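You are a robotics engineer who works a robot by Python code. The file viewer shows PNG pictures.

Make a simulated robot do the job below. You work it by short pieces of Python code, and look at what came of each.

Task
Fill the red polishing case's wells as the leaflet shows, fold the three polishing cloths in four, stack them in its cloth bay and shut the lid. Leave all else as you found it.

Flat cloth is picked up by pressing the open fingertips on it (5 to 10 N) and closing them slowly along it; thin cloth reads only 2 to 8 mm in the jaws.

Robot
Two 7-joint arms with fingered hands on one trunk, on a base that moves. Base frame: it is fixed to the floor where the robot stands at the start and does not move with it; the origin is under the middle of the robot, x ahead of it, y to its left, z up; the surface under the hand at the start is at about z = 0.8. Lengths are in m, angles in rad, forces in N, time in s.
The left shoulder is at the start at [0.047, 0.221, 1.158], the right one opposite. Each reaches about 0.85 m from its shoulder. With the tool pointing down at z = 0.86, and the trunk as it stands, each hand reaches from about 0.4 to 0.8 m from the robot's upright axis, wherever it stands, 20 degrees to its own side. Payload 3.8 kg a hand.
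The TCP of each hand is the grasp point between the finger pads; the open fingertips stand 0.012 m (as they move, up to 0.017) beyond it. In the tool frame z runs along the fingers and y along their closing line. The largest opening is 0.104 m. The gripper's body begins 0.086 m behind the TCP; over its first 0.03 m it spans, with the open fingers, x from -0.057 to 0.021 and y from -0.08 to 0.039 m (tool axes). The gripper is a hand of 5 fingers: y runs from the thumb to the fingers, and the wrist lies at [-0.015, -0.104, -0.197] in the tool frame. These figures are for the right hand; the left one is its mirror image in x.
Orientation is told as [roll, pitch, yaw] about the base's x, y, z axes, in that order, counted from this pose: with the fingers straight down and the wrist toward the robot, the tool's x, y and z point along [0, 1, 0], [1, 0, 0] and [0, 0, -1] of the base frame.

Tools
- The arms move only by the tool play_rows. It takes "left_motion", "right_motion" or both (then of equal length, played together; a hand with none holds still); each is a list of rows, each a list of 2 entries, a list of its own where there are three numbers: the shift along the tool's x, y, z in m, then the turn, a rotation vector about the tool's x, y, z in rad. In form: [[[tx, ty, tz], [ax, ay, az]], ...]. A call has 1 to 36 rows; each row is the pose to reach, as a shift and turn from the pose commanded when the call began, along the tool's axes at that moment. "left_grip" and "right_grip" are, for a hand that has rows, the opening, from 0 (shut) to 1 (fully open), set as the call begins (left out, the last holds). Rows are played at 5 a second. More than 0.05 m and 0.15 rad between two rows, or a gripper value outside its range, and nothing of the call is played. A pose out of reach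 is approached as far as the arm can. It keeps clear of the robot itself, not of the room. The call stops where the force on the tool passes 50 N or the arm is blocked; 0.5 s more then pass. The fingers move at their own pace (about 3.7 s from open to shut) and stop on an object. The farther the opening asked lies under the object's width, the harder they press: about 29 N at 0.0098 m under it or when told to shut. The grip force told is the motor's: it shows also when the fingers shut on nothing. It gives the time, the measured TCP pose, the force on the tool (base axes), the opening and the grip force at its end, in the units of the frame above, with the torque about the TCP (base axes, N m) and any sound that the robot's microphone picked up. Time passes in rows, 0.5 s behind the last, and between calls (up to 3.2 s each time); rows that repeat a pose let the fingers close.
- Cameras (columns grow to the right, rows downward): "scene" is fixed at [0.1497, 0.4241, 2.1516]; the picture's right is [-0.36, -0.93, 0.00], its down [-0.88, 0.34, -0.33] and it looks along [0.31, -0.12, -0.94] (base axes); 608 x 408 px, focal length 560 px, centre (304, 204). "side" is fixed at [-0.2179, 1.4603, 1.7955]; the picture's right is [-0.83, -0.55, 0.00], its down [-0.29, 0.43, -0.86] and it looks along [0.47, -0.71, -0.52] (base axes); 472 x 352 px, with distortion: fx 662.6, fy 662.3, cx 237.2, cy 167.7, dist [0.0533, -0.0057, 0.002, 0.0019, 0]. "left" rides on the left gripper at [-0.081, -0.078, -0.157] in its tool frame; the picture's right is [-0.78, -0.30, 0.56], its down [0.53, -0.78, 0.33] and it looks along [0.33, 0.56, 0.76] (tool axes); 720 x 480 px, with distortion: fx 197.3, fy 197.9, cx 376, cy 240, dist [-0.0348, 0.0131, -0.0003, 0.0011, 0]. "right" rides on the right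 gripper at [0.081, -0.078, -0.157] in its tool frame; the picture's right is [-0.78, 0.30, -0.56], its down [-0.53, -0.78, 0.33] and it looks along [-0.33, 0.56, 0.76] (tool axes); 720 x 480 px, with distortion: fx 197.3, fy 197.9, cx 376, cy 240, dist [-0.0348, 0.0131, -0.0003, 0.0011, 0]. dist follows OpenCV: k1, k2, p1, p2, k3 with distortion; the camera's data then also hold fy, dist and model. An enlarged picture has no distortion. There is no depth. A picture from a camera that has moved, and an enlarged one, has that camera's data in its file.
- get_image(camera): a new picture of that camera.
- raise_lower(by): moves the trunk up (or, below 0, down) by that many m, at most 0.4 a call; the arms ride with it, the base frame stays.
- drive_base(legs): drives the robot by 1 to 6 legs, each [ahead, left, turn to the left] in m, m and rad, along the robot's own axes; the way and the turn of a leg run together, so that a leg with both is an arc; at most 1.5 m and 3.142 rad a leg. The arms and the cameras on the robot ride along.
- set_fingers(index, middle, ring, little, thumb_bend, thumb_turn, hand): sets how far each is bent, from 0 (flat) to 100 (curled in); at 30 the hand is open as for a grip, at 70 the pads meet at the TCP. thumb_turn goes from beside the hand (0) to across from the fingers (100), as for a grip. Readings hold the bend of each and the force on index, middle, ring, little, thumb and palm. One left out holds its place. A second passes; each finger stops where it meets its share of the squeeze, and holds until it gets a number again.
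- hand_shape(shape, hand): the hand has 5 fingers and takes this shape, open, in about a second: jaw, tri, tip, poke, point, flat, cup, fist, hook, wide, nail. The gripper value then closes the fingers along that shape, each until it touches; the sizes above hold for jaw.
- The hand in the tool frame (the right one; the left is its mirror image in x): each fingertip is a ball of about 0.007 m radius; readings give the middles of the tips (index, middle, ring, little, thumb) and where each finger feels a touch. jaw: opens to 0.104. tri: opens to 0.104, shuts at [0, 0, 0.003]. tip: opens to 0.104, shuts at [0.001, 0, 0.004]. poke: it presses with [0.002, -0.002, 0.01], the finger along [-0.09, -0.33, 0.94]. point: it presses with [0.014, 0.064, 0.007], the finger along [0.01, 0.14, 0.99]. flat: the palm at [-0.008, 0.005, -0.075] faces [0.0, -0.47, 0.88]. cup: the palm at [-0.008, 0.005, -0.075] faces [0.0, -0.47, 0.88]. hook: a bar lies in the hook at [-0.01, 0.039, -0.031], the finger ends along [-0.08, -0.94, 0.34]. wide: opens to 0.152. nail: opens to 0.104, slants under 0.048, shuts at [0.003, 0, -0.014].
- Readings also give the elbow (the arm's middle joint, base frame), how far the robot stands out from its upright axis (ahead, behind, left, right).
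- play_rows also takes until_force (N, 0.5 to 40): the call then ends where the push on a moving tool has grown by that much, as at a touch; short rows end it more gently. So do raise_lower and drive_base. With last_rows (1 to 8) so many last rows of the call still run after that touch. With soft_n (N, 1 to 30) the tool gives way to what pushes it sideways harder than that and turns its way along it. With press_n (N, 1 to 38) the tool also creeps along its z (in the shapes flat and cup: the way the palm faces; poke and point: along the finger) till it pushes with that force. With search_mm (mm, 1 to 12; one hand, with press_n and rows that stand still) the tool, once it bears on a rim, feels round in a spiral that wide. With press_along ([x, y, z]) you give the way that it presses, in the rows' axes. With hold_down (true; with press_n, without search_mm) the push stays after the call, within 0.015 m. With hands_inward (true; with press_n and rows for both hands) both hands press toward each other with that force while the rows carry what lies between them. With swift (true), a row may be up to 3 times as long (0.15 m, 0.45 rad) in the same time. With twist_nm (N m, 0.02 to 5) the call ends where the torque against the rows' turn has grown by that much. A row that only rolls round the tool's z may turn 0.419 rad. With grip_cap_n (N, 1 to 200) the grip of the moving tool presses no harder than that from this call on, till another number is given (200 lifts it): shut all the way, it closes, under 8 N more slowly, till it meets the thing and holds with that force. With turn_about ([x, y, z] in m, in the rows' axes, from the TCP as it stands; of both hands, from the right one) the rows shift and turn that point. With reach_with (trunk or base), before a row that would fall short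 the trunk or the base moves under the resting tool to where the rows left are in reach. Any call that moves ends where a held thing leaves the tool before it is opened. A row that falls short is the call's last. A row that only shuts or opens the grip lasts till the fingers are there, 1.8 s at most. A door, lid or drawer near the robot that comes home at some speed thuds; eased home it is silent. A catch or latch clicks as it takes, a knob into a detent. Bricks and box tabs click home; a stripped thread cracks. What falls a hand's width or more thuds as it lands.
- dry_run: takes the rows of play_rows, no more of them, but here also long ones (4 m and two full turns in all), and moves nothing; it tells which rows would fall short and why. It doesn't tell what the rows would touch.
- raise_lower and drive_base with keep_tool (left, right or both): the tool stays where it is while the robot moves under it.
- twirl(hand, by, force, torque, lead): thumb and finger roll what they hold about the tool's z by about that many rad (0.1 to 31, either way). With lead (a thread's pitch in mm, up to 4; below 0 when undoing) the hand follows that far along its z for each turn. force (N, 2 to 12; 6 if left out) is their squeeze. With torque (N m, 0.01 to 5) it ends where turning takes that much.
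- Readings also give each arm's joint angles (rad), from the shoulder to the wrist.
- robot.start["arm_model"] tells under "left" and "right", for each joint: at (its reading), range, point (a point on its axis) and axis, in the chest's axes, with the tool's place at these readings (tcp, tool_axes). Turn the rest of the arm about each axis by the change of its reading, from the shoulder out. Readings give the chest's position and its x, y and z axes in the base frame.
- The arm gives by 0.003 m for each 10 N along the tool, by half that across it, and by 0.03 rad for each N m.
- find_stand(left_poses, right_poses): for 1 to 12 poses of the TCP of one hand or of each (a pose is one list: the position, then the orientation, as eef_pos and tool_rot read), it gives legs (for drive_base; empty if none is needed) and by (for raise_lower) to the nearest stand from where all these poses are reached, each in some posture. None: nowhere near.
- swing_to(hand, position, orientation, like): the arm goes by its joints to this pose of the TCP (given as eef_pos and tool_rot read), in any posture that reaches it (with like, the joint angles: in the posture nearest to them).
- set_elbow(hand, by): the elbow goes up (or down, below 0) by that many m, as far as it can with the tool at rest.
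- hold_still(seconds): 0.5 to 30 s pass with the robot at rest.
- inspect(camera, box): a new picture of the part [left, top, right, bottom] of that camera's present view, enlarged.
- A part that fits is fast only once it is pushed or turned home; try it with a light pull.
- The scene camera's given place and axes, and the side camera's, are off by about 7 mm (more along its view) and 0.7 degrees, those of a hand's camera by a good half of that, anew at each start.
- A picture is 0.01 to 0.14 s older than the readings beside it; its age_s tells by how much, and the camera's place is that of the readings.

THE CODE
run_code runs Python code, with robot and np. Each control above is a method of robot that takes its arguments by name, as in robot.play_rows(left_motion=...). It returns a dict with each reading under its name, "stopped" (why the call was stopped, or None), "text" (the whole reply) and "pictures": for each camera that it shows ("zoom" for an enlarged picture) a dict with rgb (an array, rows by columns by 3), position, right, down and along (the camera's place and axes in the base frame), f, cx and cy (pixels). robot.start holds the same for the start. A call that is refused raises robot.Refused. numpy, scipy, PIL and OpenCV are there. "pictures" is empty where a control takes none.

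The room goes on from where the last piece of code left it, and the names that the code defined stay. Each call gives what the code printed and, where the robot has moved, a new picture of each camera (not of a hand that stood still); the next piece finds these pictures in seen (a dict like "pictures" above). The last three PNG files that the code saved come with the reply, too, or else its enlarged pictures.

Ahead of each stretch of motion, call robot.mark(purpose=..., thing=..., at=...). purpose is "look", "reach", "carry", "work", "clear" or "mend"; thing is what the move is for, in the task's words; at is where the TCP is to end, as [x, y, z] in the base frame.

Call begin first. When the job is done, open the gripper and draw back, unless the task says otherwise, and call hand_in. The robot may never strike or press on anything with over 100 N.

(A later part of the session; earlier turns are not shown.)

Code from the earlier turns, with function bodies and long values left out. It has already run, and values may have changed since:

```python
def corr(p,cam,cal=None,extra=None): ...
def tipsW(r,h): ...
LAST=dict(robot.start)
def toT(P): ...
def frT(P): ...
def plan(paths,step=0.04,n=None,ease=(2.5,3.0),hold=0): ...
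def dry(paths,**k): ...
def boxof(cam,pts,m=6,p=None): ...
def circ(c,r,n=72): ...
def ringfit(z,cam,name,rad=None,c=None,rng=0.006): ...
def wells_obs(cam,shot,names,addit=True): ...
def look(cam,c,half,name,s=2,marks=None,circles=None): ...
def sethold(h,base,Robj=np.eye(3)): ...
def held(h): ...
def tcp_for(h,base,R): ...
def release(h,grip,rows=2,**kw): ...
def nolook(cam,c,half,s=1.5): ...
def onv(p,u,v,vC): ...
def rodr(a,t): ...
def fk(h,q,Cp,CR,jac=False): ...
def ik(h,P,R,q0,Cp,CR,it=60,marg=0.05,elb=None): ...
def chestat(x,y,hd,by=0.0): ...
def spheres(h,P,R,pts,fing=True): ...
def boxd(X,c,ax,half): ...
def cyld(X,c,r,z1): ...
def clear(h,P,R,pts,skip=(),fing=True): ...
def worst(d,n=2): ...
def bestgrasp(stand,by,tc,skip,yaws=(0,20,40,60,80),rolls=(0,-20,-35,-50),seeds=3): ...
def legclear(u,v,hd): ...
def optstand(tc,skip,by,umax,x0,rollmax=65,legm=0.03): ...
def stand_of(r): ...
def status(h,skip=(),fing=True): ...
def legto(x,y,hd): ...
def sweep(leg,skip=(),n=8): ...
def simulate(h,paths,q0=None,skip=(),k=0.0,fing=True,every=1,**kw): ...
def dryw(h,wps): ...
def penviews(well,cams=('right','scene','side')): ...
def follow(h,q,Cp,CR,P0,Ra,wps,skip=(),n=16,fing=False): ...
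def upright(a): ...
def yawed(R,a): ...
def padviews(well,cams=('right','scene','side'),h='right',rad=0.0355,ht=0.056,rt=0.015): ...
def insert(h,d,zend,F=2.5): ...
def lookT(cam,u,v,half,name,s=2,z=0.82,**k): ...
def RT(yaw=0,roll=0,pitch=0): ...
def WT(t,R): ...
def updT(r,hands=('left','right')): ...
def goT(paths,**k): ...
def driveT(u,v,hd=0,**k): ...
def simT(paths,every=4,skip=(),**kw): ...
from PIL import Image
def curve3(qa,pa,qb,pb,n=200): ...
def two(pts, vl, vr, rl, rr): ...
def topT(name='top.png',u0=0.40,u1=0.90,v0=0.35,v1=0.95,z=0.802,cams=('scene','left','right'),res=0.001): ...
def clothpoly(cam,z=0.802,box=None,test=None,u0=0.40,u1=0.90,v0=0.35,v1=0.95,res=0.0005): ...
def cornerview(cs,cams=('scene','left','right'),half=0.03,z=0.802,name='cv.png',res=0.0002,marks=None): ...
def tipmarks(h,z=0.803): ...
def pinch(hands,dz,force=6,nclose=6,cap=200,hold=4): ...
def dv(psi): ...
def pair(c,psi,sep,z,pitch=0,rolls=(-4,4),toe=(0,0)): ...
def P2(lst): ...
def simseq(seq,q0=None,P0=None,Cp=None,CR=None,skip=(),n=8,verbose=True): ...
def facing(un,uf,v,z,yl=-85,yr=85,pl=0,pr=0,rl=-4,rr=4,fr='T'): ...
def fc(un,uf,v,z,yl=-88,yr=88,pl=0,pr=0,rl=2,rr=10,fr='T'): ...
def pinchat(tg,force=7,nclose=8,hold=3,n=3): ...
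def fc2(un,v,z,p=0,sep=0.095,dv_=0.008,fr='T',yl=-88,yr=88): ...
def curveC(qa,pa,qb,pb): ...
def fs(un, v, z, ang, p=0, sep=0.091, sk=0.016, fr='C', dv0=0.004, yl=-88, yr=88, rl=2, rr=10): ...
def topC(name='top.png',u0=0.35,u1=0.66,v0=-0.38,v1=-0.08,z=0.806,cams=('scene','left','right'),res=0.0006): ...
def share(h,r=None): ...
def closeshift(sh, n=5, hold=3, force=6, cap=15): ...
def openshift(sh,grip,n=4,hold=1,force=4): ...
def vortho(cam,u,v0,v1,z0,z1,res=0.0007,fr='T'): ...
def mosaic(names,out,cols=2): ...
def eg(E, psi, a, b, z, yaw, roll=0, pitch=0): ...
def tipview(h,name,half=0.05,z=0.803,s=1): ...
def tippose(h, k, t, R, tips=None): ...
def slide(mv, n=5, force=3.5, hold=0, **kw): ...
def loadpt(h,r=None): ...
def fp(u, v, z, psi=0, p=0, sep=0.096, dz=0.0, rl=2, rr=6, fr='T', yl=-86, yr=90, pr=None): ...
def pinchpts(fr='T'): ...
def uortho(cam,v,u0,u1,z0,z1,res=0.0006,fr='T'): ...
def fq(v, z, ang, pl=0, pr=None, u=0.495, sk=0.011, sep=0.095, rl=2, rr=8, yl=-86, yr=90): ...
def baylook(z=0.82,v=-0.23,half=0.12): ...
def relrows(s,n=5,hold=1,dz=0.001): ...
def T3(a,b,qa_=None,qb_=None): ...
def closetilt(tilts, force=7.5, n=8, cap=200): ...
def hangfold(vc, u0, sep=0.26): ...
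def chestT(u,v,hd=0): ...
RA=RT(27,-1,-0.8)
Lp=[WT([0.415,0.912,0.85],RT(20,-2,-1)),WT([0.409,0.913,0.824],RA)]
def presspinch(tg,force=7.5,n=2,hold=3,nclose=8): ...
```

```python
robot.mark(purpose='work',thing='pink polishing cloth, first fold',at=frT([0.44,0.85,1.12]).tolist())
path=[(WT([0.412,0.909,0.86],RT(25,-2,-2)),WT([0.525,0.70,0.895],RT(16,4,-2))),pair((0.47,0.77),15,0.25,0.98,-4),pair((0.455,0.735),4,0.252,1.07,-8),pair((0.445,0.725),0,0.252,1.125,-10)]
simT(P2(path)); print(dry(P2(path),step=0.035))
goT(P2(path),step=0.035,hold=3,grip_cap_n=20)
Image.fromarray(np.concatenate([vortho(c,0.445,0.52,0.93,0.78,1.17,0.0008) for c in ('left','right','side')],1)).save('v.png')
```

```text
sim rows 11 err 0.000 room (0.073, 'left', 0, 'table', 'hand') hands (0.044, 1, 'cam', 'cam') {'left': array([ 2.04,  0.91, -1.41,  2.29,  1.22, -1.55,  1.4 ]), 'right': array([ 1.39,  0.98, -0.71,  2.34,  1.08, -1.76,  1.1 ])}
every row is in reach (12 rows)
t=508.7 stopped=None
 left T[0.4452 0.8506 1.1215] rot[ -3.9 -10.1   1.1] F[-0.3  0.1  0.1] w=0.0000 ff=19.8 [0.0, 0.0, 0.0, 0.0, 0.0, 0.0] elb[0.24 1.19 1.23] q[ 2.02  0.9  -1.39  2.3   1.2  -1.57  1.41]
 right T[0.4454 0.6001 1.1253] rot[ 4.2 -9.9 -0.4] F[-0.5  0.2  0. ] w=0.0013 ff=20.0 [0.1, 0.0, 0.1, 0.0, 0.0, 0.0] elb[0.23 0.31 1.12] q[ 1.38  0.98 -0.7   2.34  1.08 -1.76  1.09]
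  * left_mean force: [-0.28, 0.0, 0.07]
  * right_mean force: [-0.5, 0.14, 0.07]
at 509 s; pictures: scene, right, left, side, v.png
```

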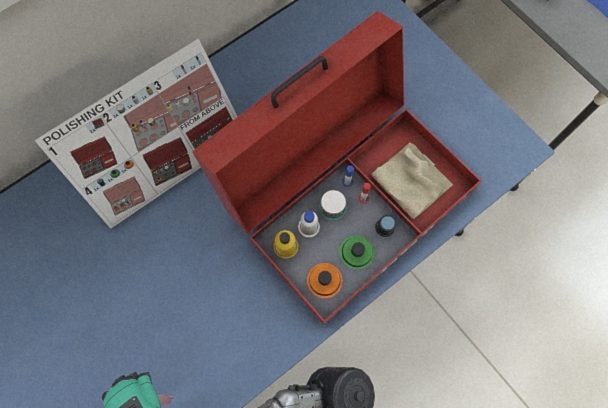

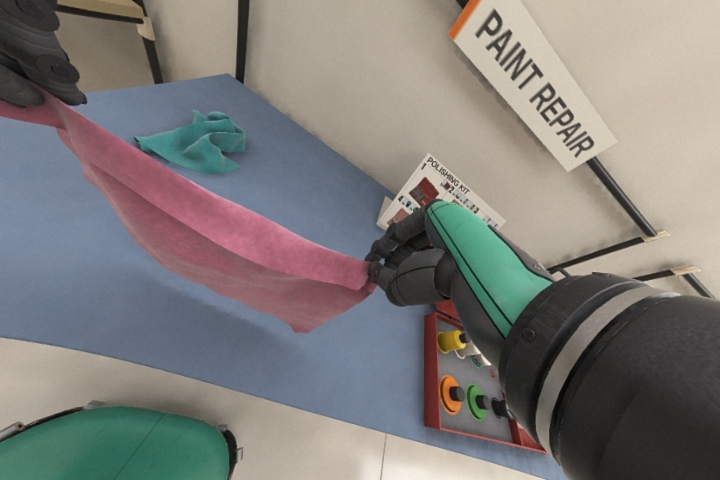

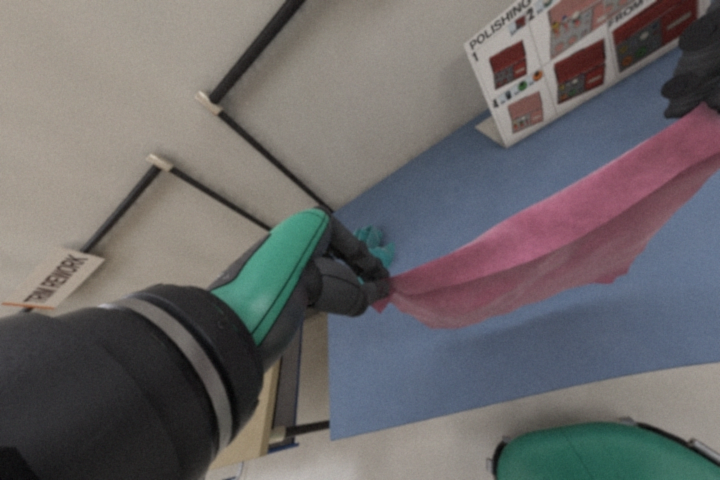

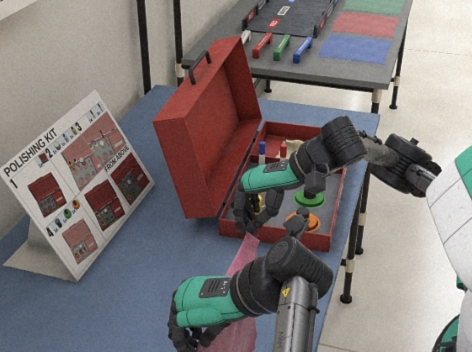

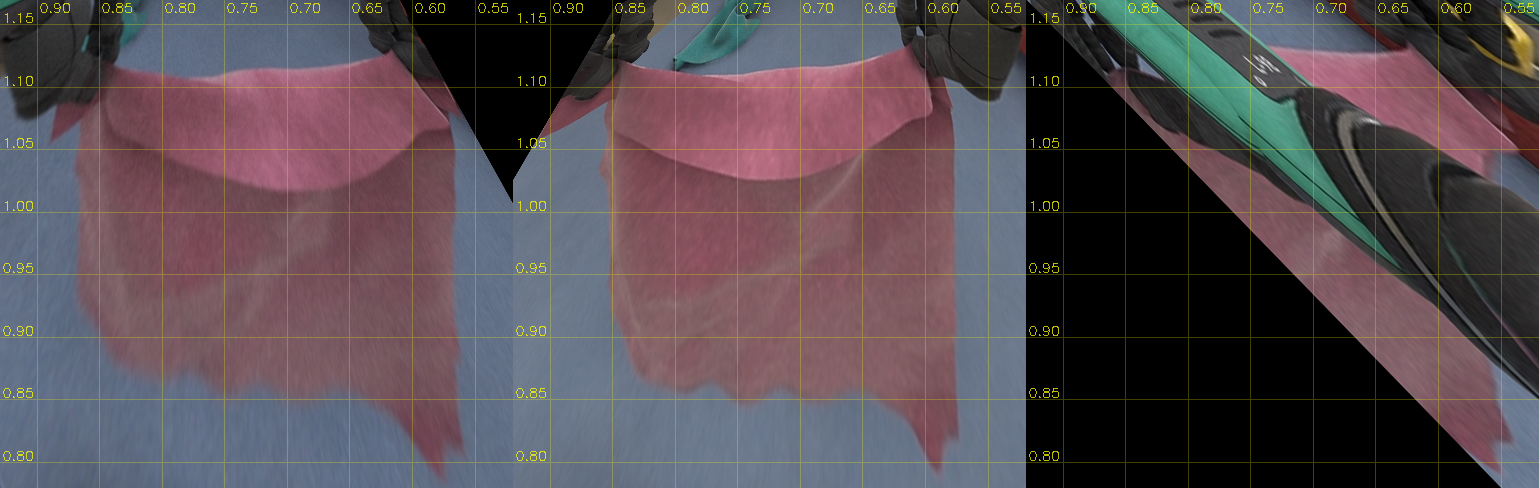

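```python
qa=corr(lookT('left',0.445,0.72,0.17,'l.png',s=1.9,z=0.86),'left'); qb=corr(lookT('right',0.445,0.72,0.17,'r.png',s=1.9,z=0.86),'right'); qs=corr(lookT('side',0.445,0.62,0.12,'s.png',s=2,z=0.92),'side')
```

```text
at 514 s; pictures: l.png, r.png, s.png
```

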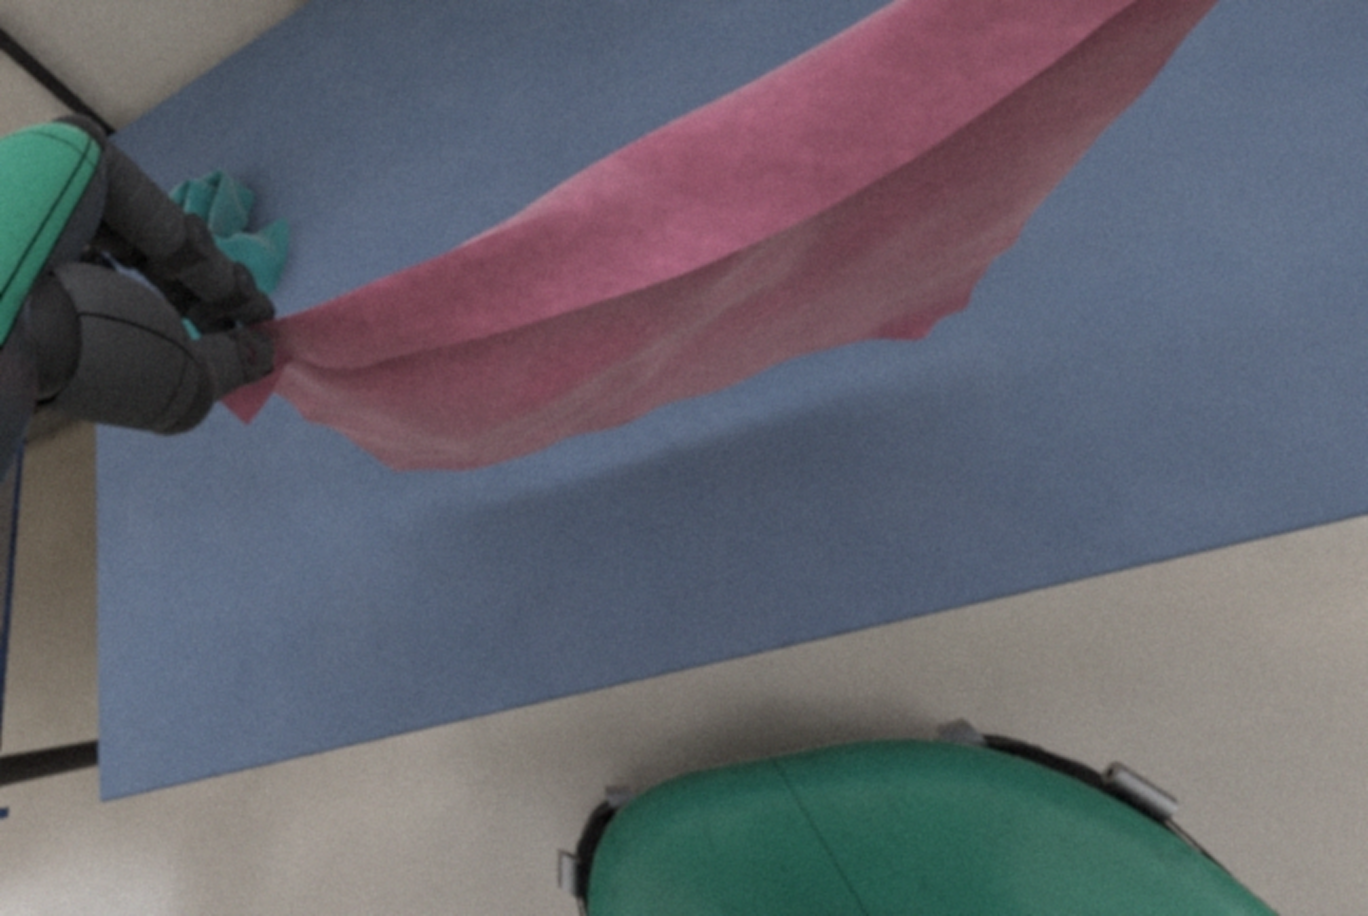

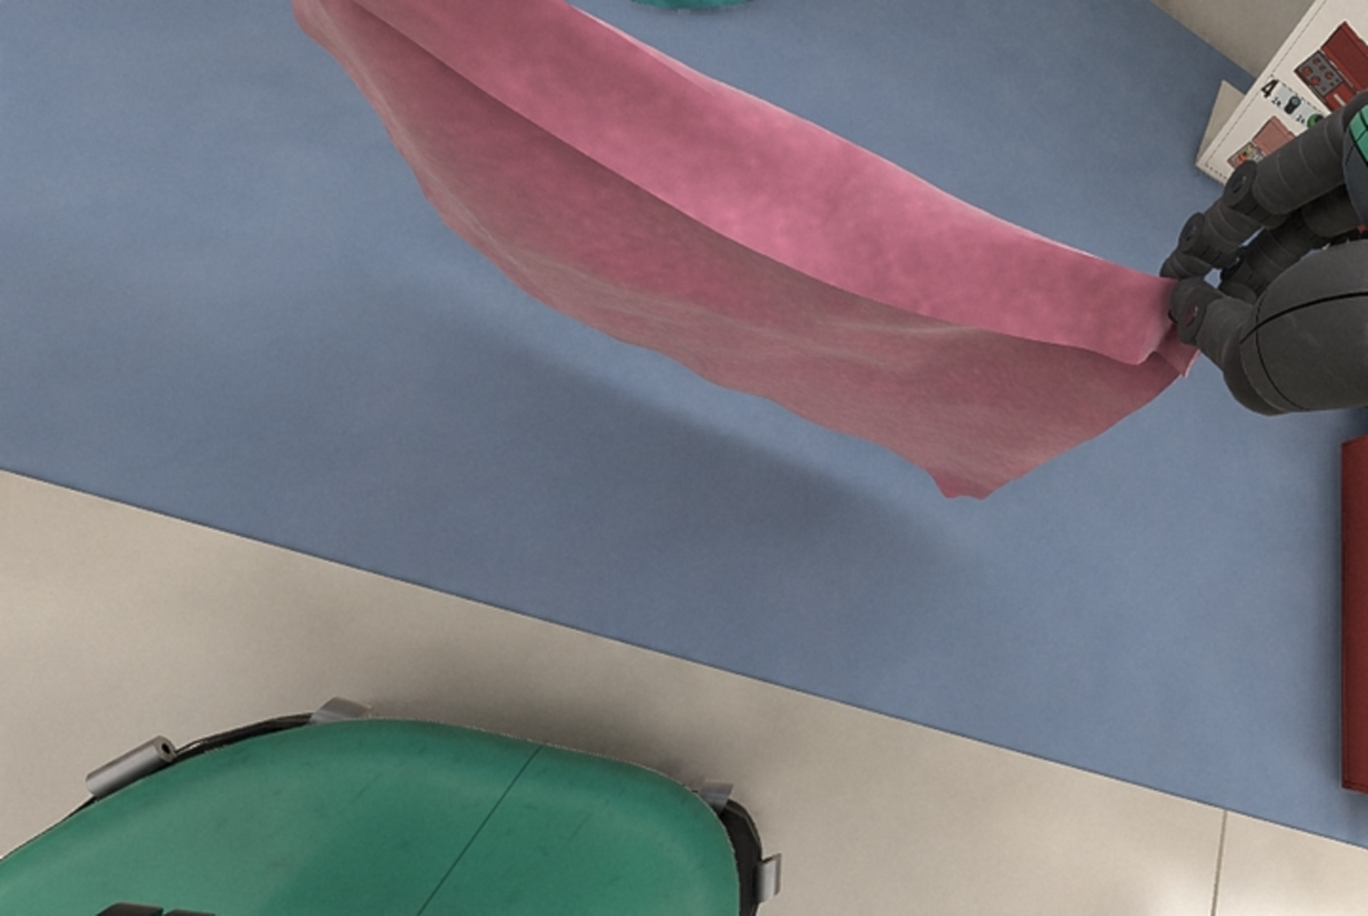

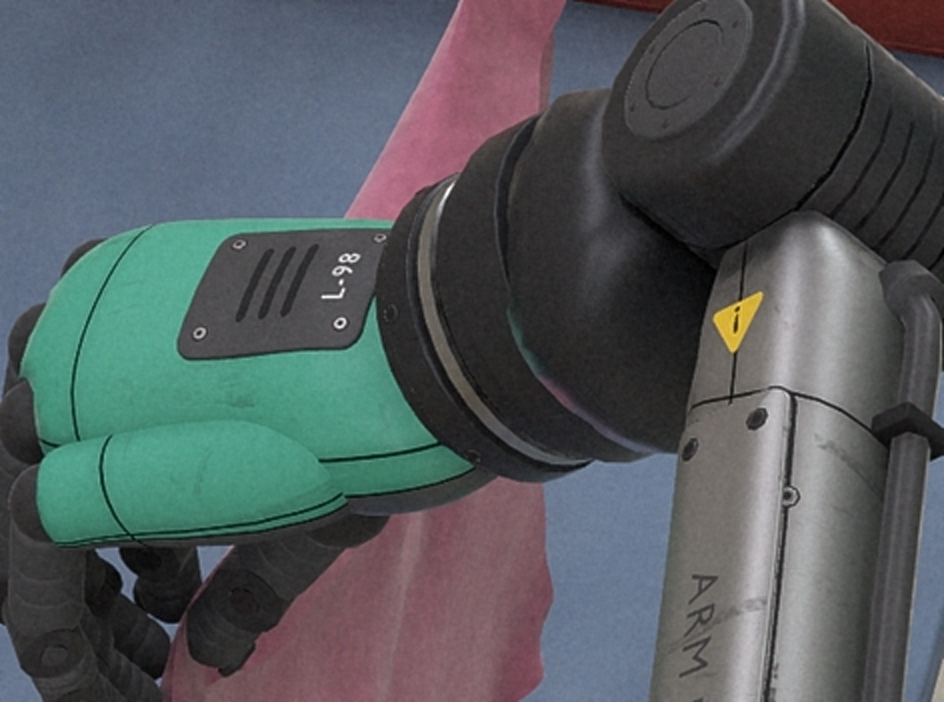

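```python
SEP=0.256
F=[(0.455,1.08,-9,0.72),(0.52,1.056,-8,0.712),(0.605,1.036,-8,0.705),(0.668,0.99,-8,0.70),(0.688,0.928,-5,0.70)]
path=[pair((u,v),0,SEP,z,p) for u,z,p,v in F]
simT(P2(path),step=0.025)
goT(P2(path),step=0.025,hold=1)
topT('top.png',0.48,0.80,0.50,0.92,res=0.0008)
```

```text
sim rows 17 err 0.000 room (0.177, 'left', 16, 'table', 'hand') hands (0.049, 0, 'cam', 'cam') {'left': array([ 1.66,  0.44, -1.63,  1.28,  0.97, -0.99,  1.07]), 'right': array([ 1.23,  0.62, -0.97,  1.37,  0.76, -1.14,  0.66])}
t=521.7 stopped=None
 left T[0.6878 0.8278 0.927 ] rot[-3.8 -4.8  0.1] F[-0.3  0.1  0. ] w=0.0000 ff=19.5 [0.0, 0.0, 0.0, 0.1, 0.0, 0.0] elb[0.33 1.08 1.14] q[ 1.64  0.44 -1.61  1.28  0.96 -1.    1.05]
 right T[0.6882 0.5689 0.9275] rot[ 3.8 -5.1 -0.7] F[-0.3  0.3  0.2] w=0.0013 ff=20.4 [0.1, 0.0, 0.0, 0.0, 0.0, 0.0] elb[0.28 0.39 1.06] q[ 1.23  0.63 -0.97  1.37  0.76 -1.14  0.66]
at 522 s; pictures: scene, right, left, side, top.png
```

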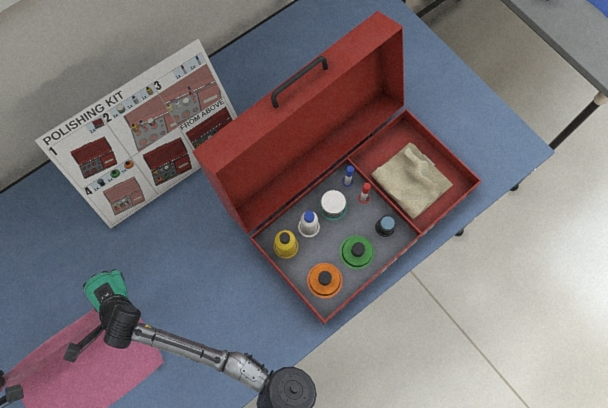

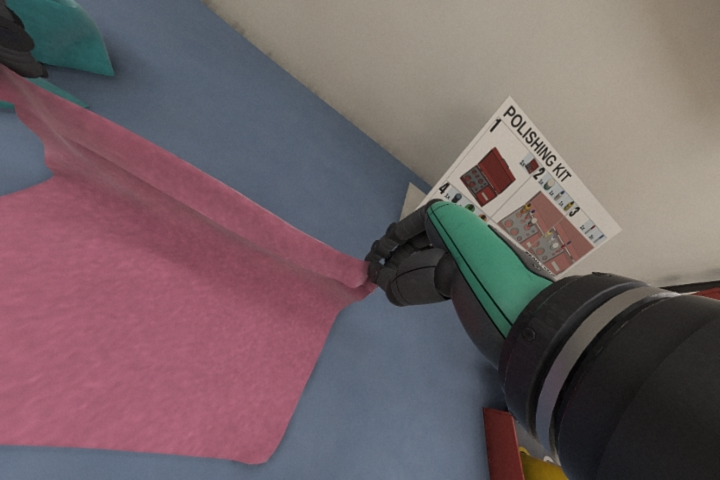

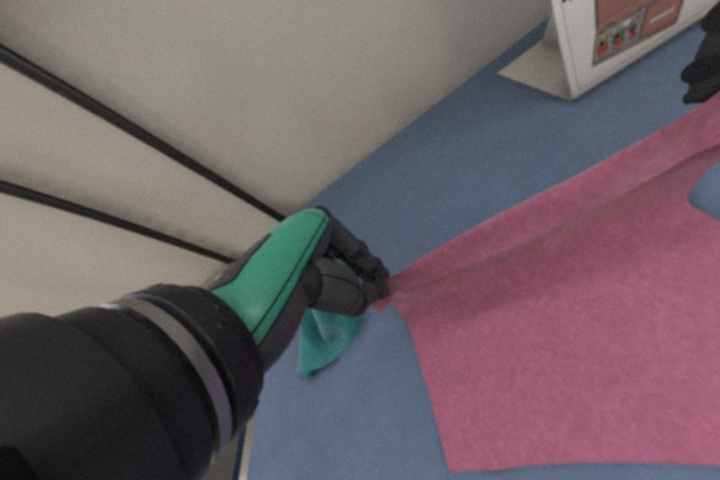

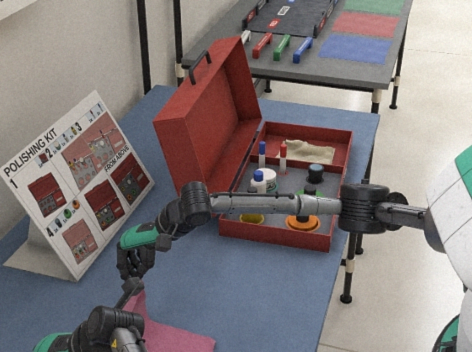

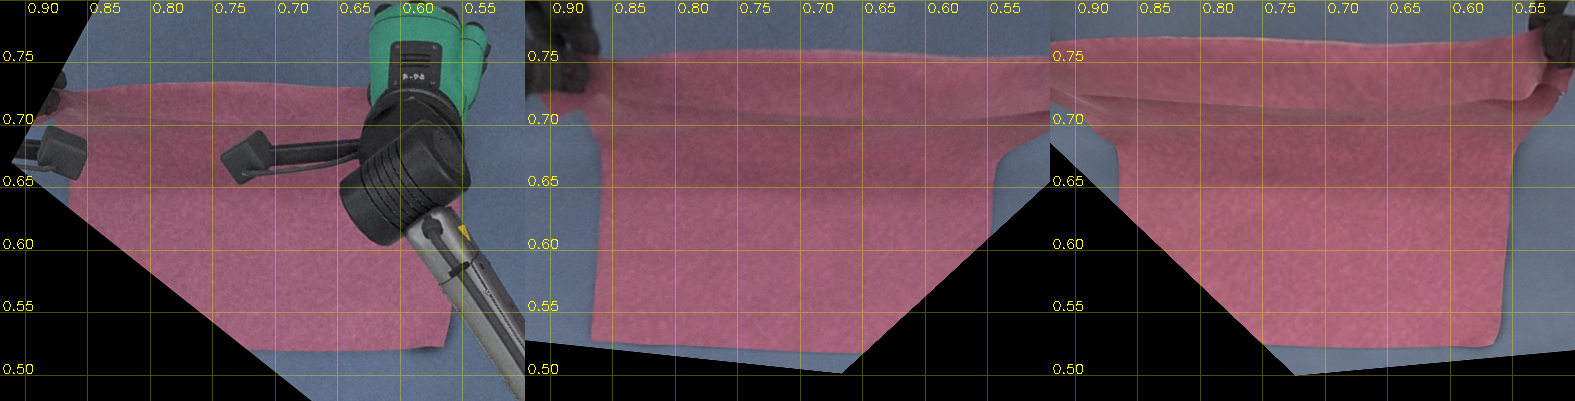

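```python
Lp=[WT([0.655,0.833,0.915],RT(-1,-4,0)),WT([0.618,0.841,0.893],RT(-2,-3,6)),WT([0.585,0.848,0.862],RT(-2,-3,11)),WT([0.572,0.850,0.847],RT(-2,-2,12))]
Rp=[WT([0.648,0.575,0.917],RT(-1,4,0)),WT([0.607,0.583,0.895],RT(-2,3,6)),WT([0.570,0.590,0.863],RT(-2,3,11)),WT([0.556,0.593,0.847],RT(-2,2,12))]
simT({'left':Lp,'right':Rp},step=0.022)
goT({'left':Lp,'right':Rp},step=0.022,hold=1)
topT('top.png',0.48,0.74,0.52,0.92,res=0.0007)
def pinchviews(z=0.825,half=0.05):
    a=toT(LAST['left_eef_pos']); b=toT(LAST['right_eef_pos'])
    lookT('left',a[0],a[1],half,'l.png',s=1,z=z); lookT('right',b[0],b[1],half,'r.png',s=1,z=z)
    lookT('right',a[0],a[1],half,'r2.png',s=1,z=z); lookT('left',b[0],b[1],half,'l2.png',s=1,z=z)
    mosaic(['l.png','r.png','r2.png','l2.png'],'m.png')
pinchviews(); Image.open('top.png').save('top.png')
```

```text
sim rows 10 err 0.000 room (0.093, 'left', 9, 'table', 'hand') hands (0.048, 9, 'cam', 'cam') {'left': array([ 1.57,  0.61, -1.66,  1.56,  1.1 , -1.13,  1.05]), 'right': array([ 1.06,  0.75, -1.02,  1.7 ,  0.83, -1.38,  0.85])}
t=527.8 stopped=None
 left T[0.5718 0.8489 0.8471] rot[-2.4 12.  -2.4] F[-0.5  0.1  0.4] w=0.0000 ff=20.0 [0.0, 0.0, 0.0, 0.0, 0.0, 0.0] elb[0.3  1.12 1.12] q[ 1.58  0.61 -1.68  1.56  1.11 -1.12  1.06]
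 right T[0.5555 0.5937 0.8478] rot[ 2.3 12.1 -1.4] F[0.2 0.3 0.1] w=0.0013 ff=20.0 [0.0, 0.1, 0.1, 0.0, 0.0, 0.1] elb[0.25 0.36 1.03] q[ 1.07  0.75 -1.03  1.7   0.84 -1.38  0.84]
at 530 s; pictures: scene, right, left, side, l2.png, m.png, top.png
```

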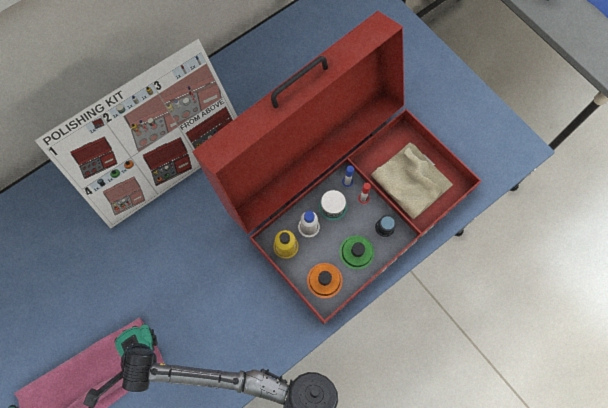

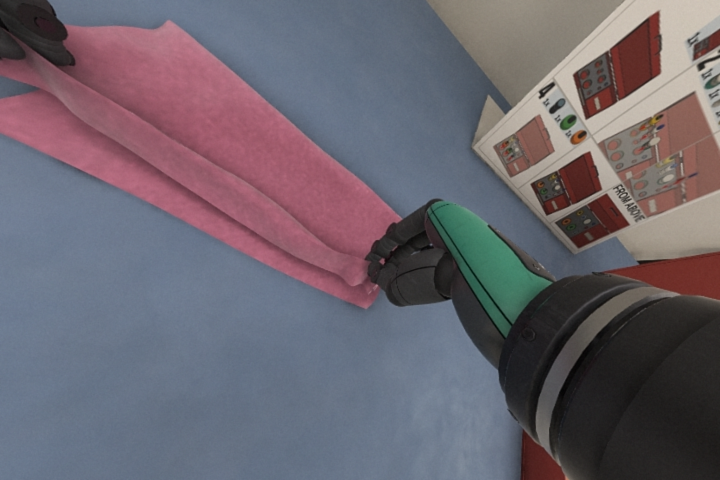

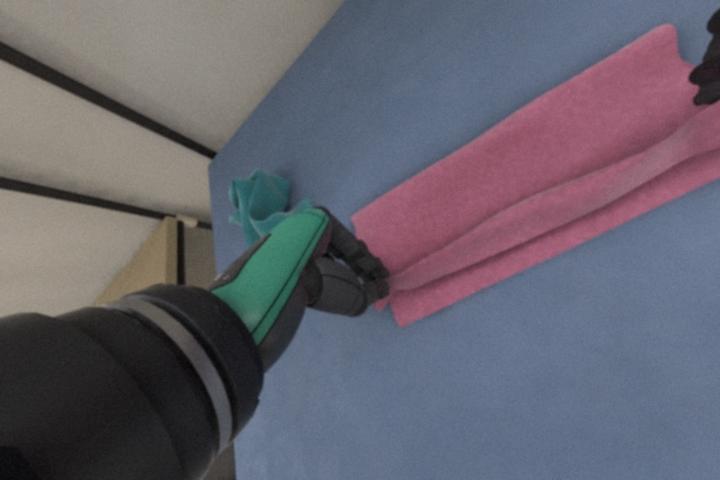

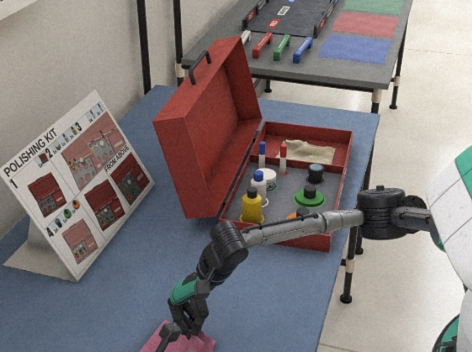

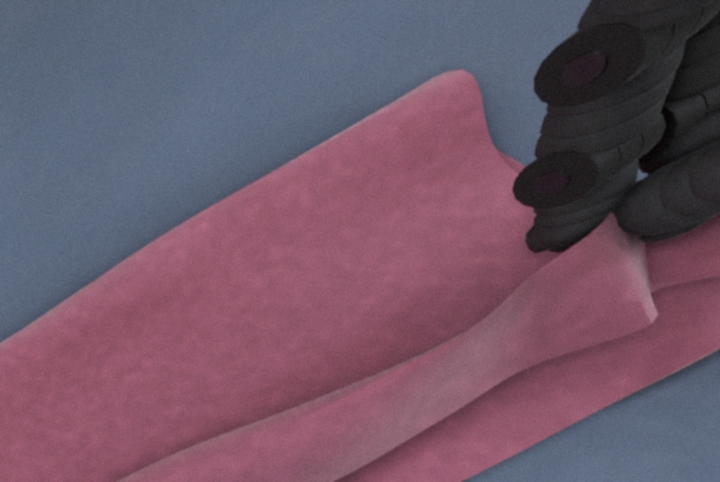

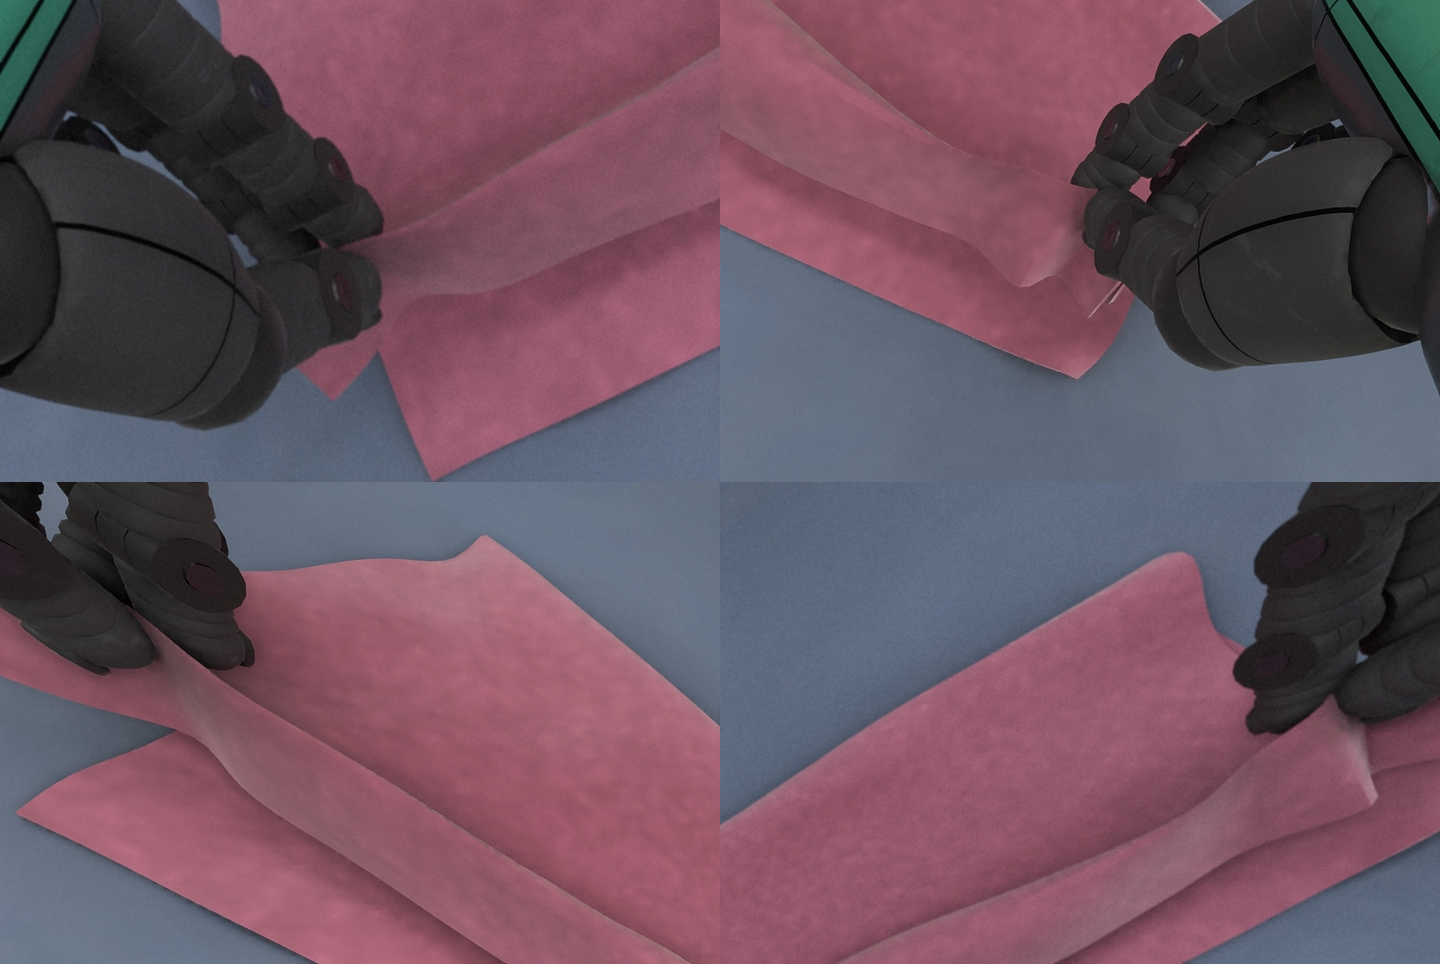

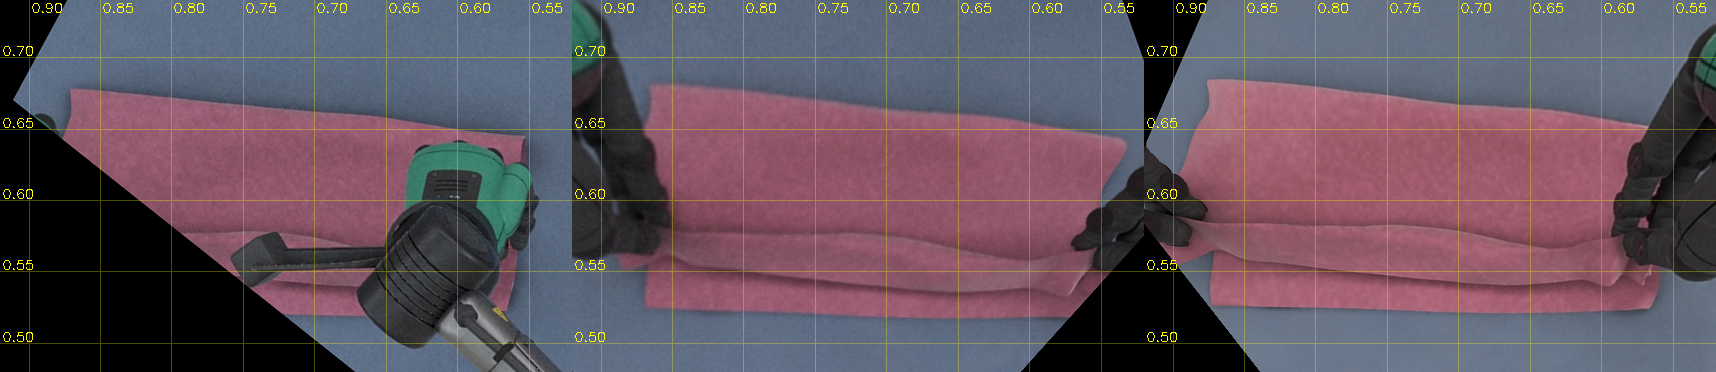

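```python
qa=corr(lookT('left',0.61,0.56,0.06,'l.png',s=1,z=0.815),'left'); qc=corr(lookT('scene',0.61,0.56,0.07,'c.png',s=1.18,z=0.815),'scene')
qs=corr(lookT('side',0.61,0.58,0.08,'s.png',s=1.36,z=0.815),'side'); qb=corr(lookT('right',0.62,0.62,0.07,'r.png',s=1,z=0.815),'right')
mosaic(['l.png','r.png','s.png','c.png'],'m.png')
```

```text
at 531 s; pictures: s.png, r.png, m.png
```

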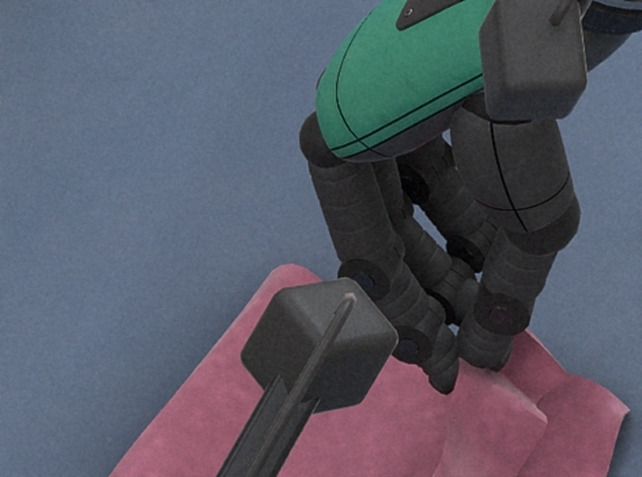

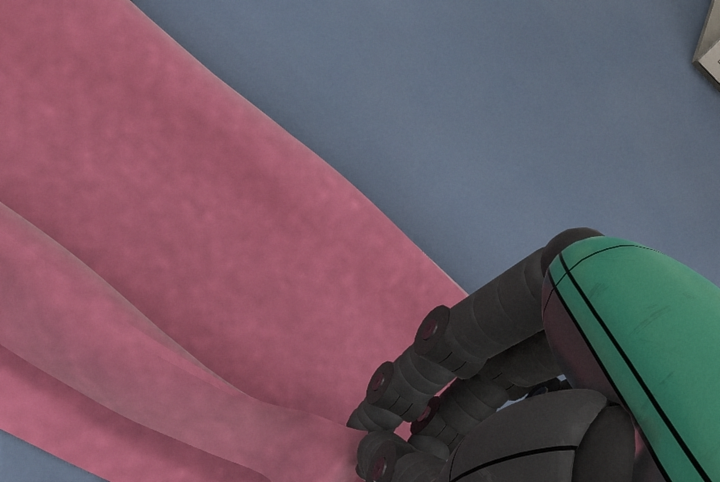

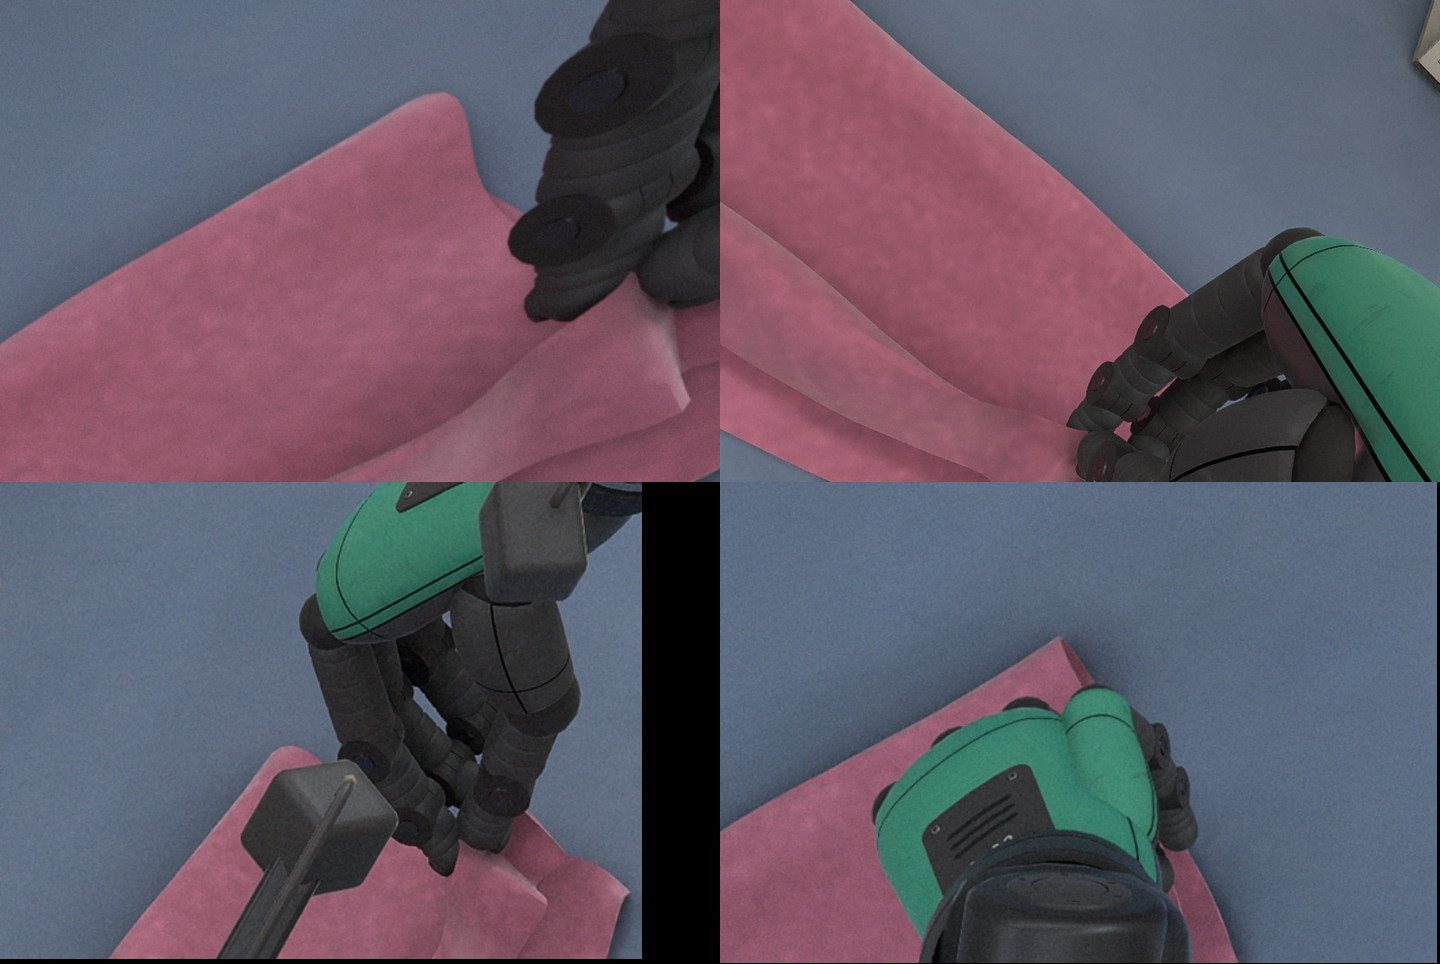

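```python
Lp=[WT([0.574,0.850,0.832],RT(-2,-2,8)),WT([0.578,0.850,0.819],RT(-2,-1,0))]
Rp=[WT([0.567,0.593,0.836],RT(-2,2,8)),WT([0.574,0.593,0.818],RT(-2,1,0))]
rows,_=plan({'left':Lp,'right':Rp},n=5,hold=1,ease=(1.5,2.5)); updT(robot.play_rows(**rows))
topT('top.png',0.48,0.74,0.52,0.92,res=0.0007)
pinchviews(z=0.81); Image.open('top.png').save('top.png')
```

```text
t=532.2 stopped=None
 left T[0.5776 0.8503 0.8194] rot[-0.8  0.2 -2.1] F[-0.3  0.1  0.5] w=0.0000 ff=19.8 [0.1, 0.1, 0.0, 0.1, 0.1, 0.1] elb[0.3  1.13 1.11] q[ 1.52  0.65 -1.74  1.68  0.76 -1.03  1.28]
 right T[0.5741 0.5932 0.8185] rot[ 1.   0.  -2.2] F[-0.4  0.5  0.9] w=0.0013 ff=20.1 [0.0, 0.1, 0.0, 0.0, 0.0, 0.0] elb[0.23 0.35 1.02] q[ 0.97  0.78 -1.07  1.75  0.57 -1.19  0.97]
at 534 s; pictures: scene, right, left, side, l2.png, m.png, top.png
```

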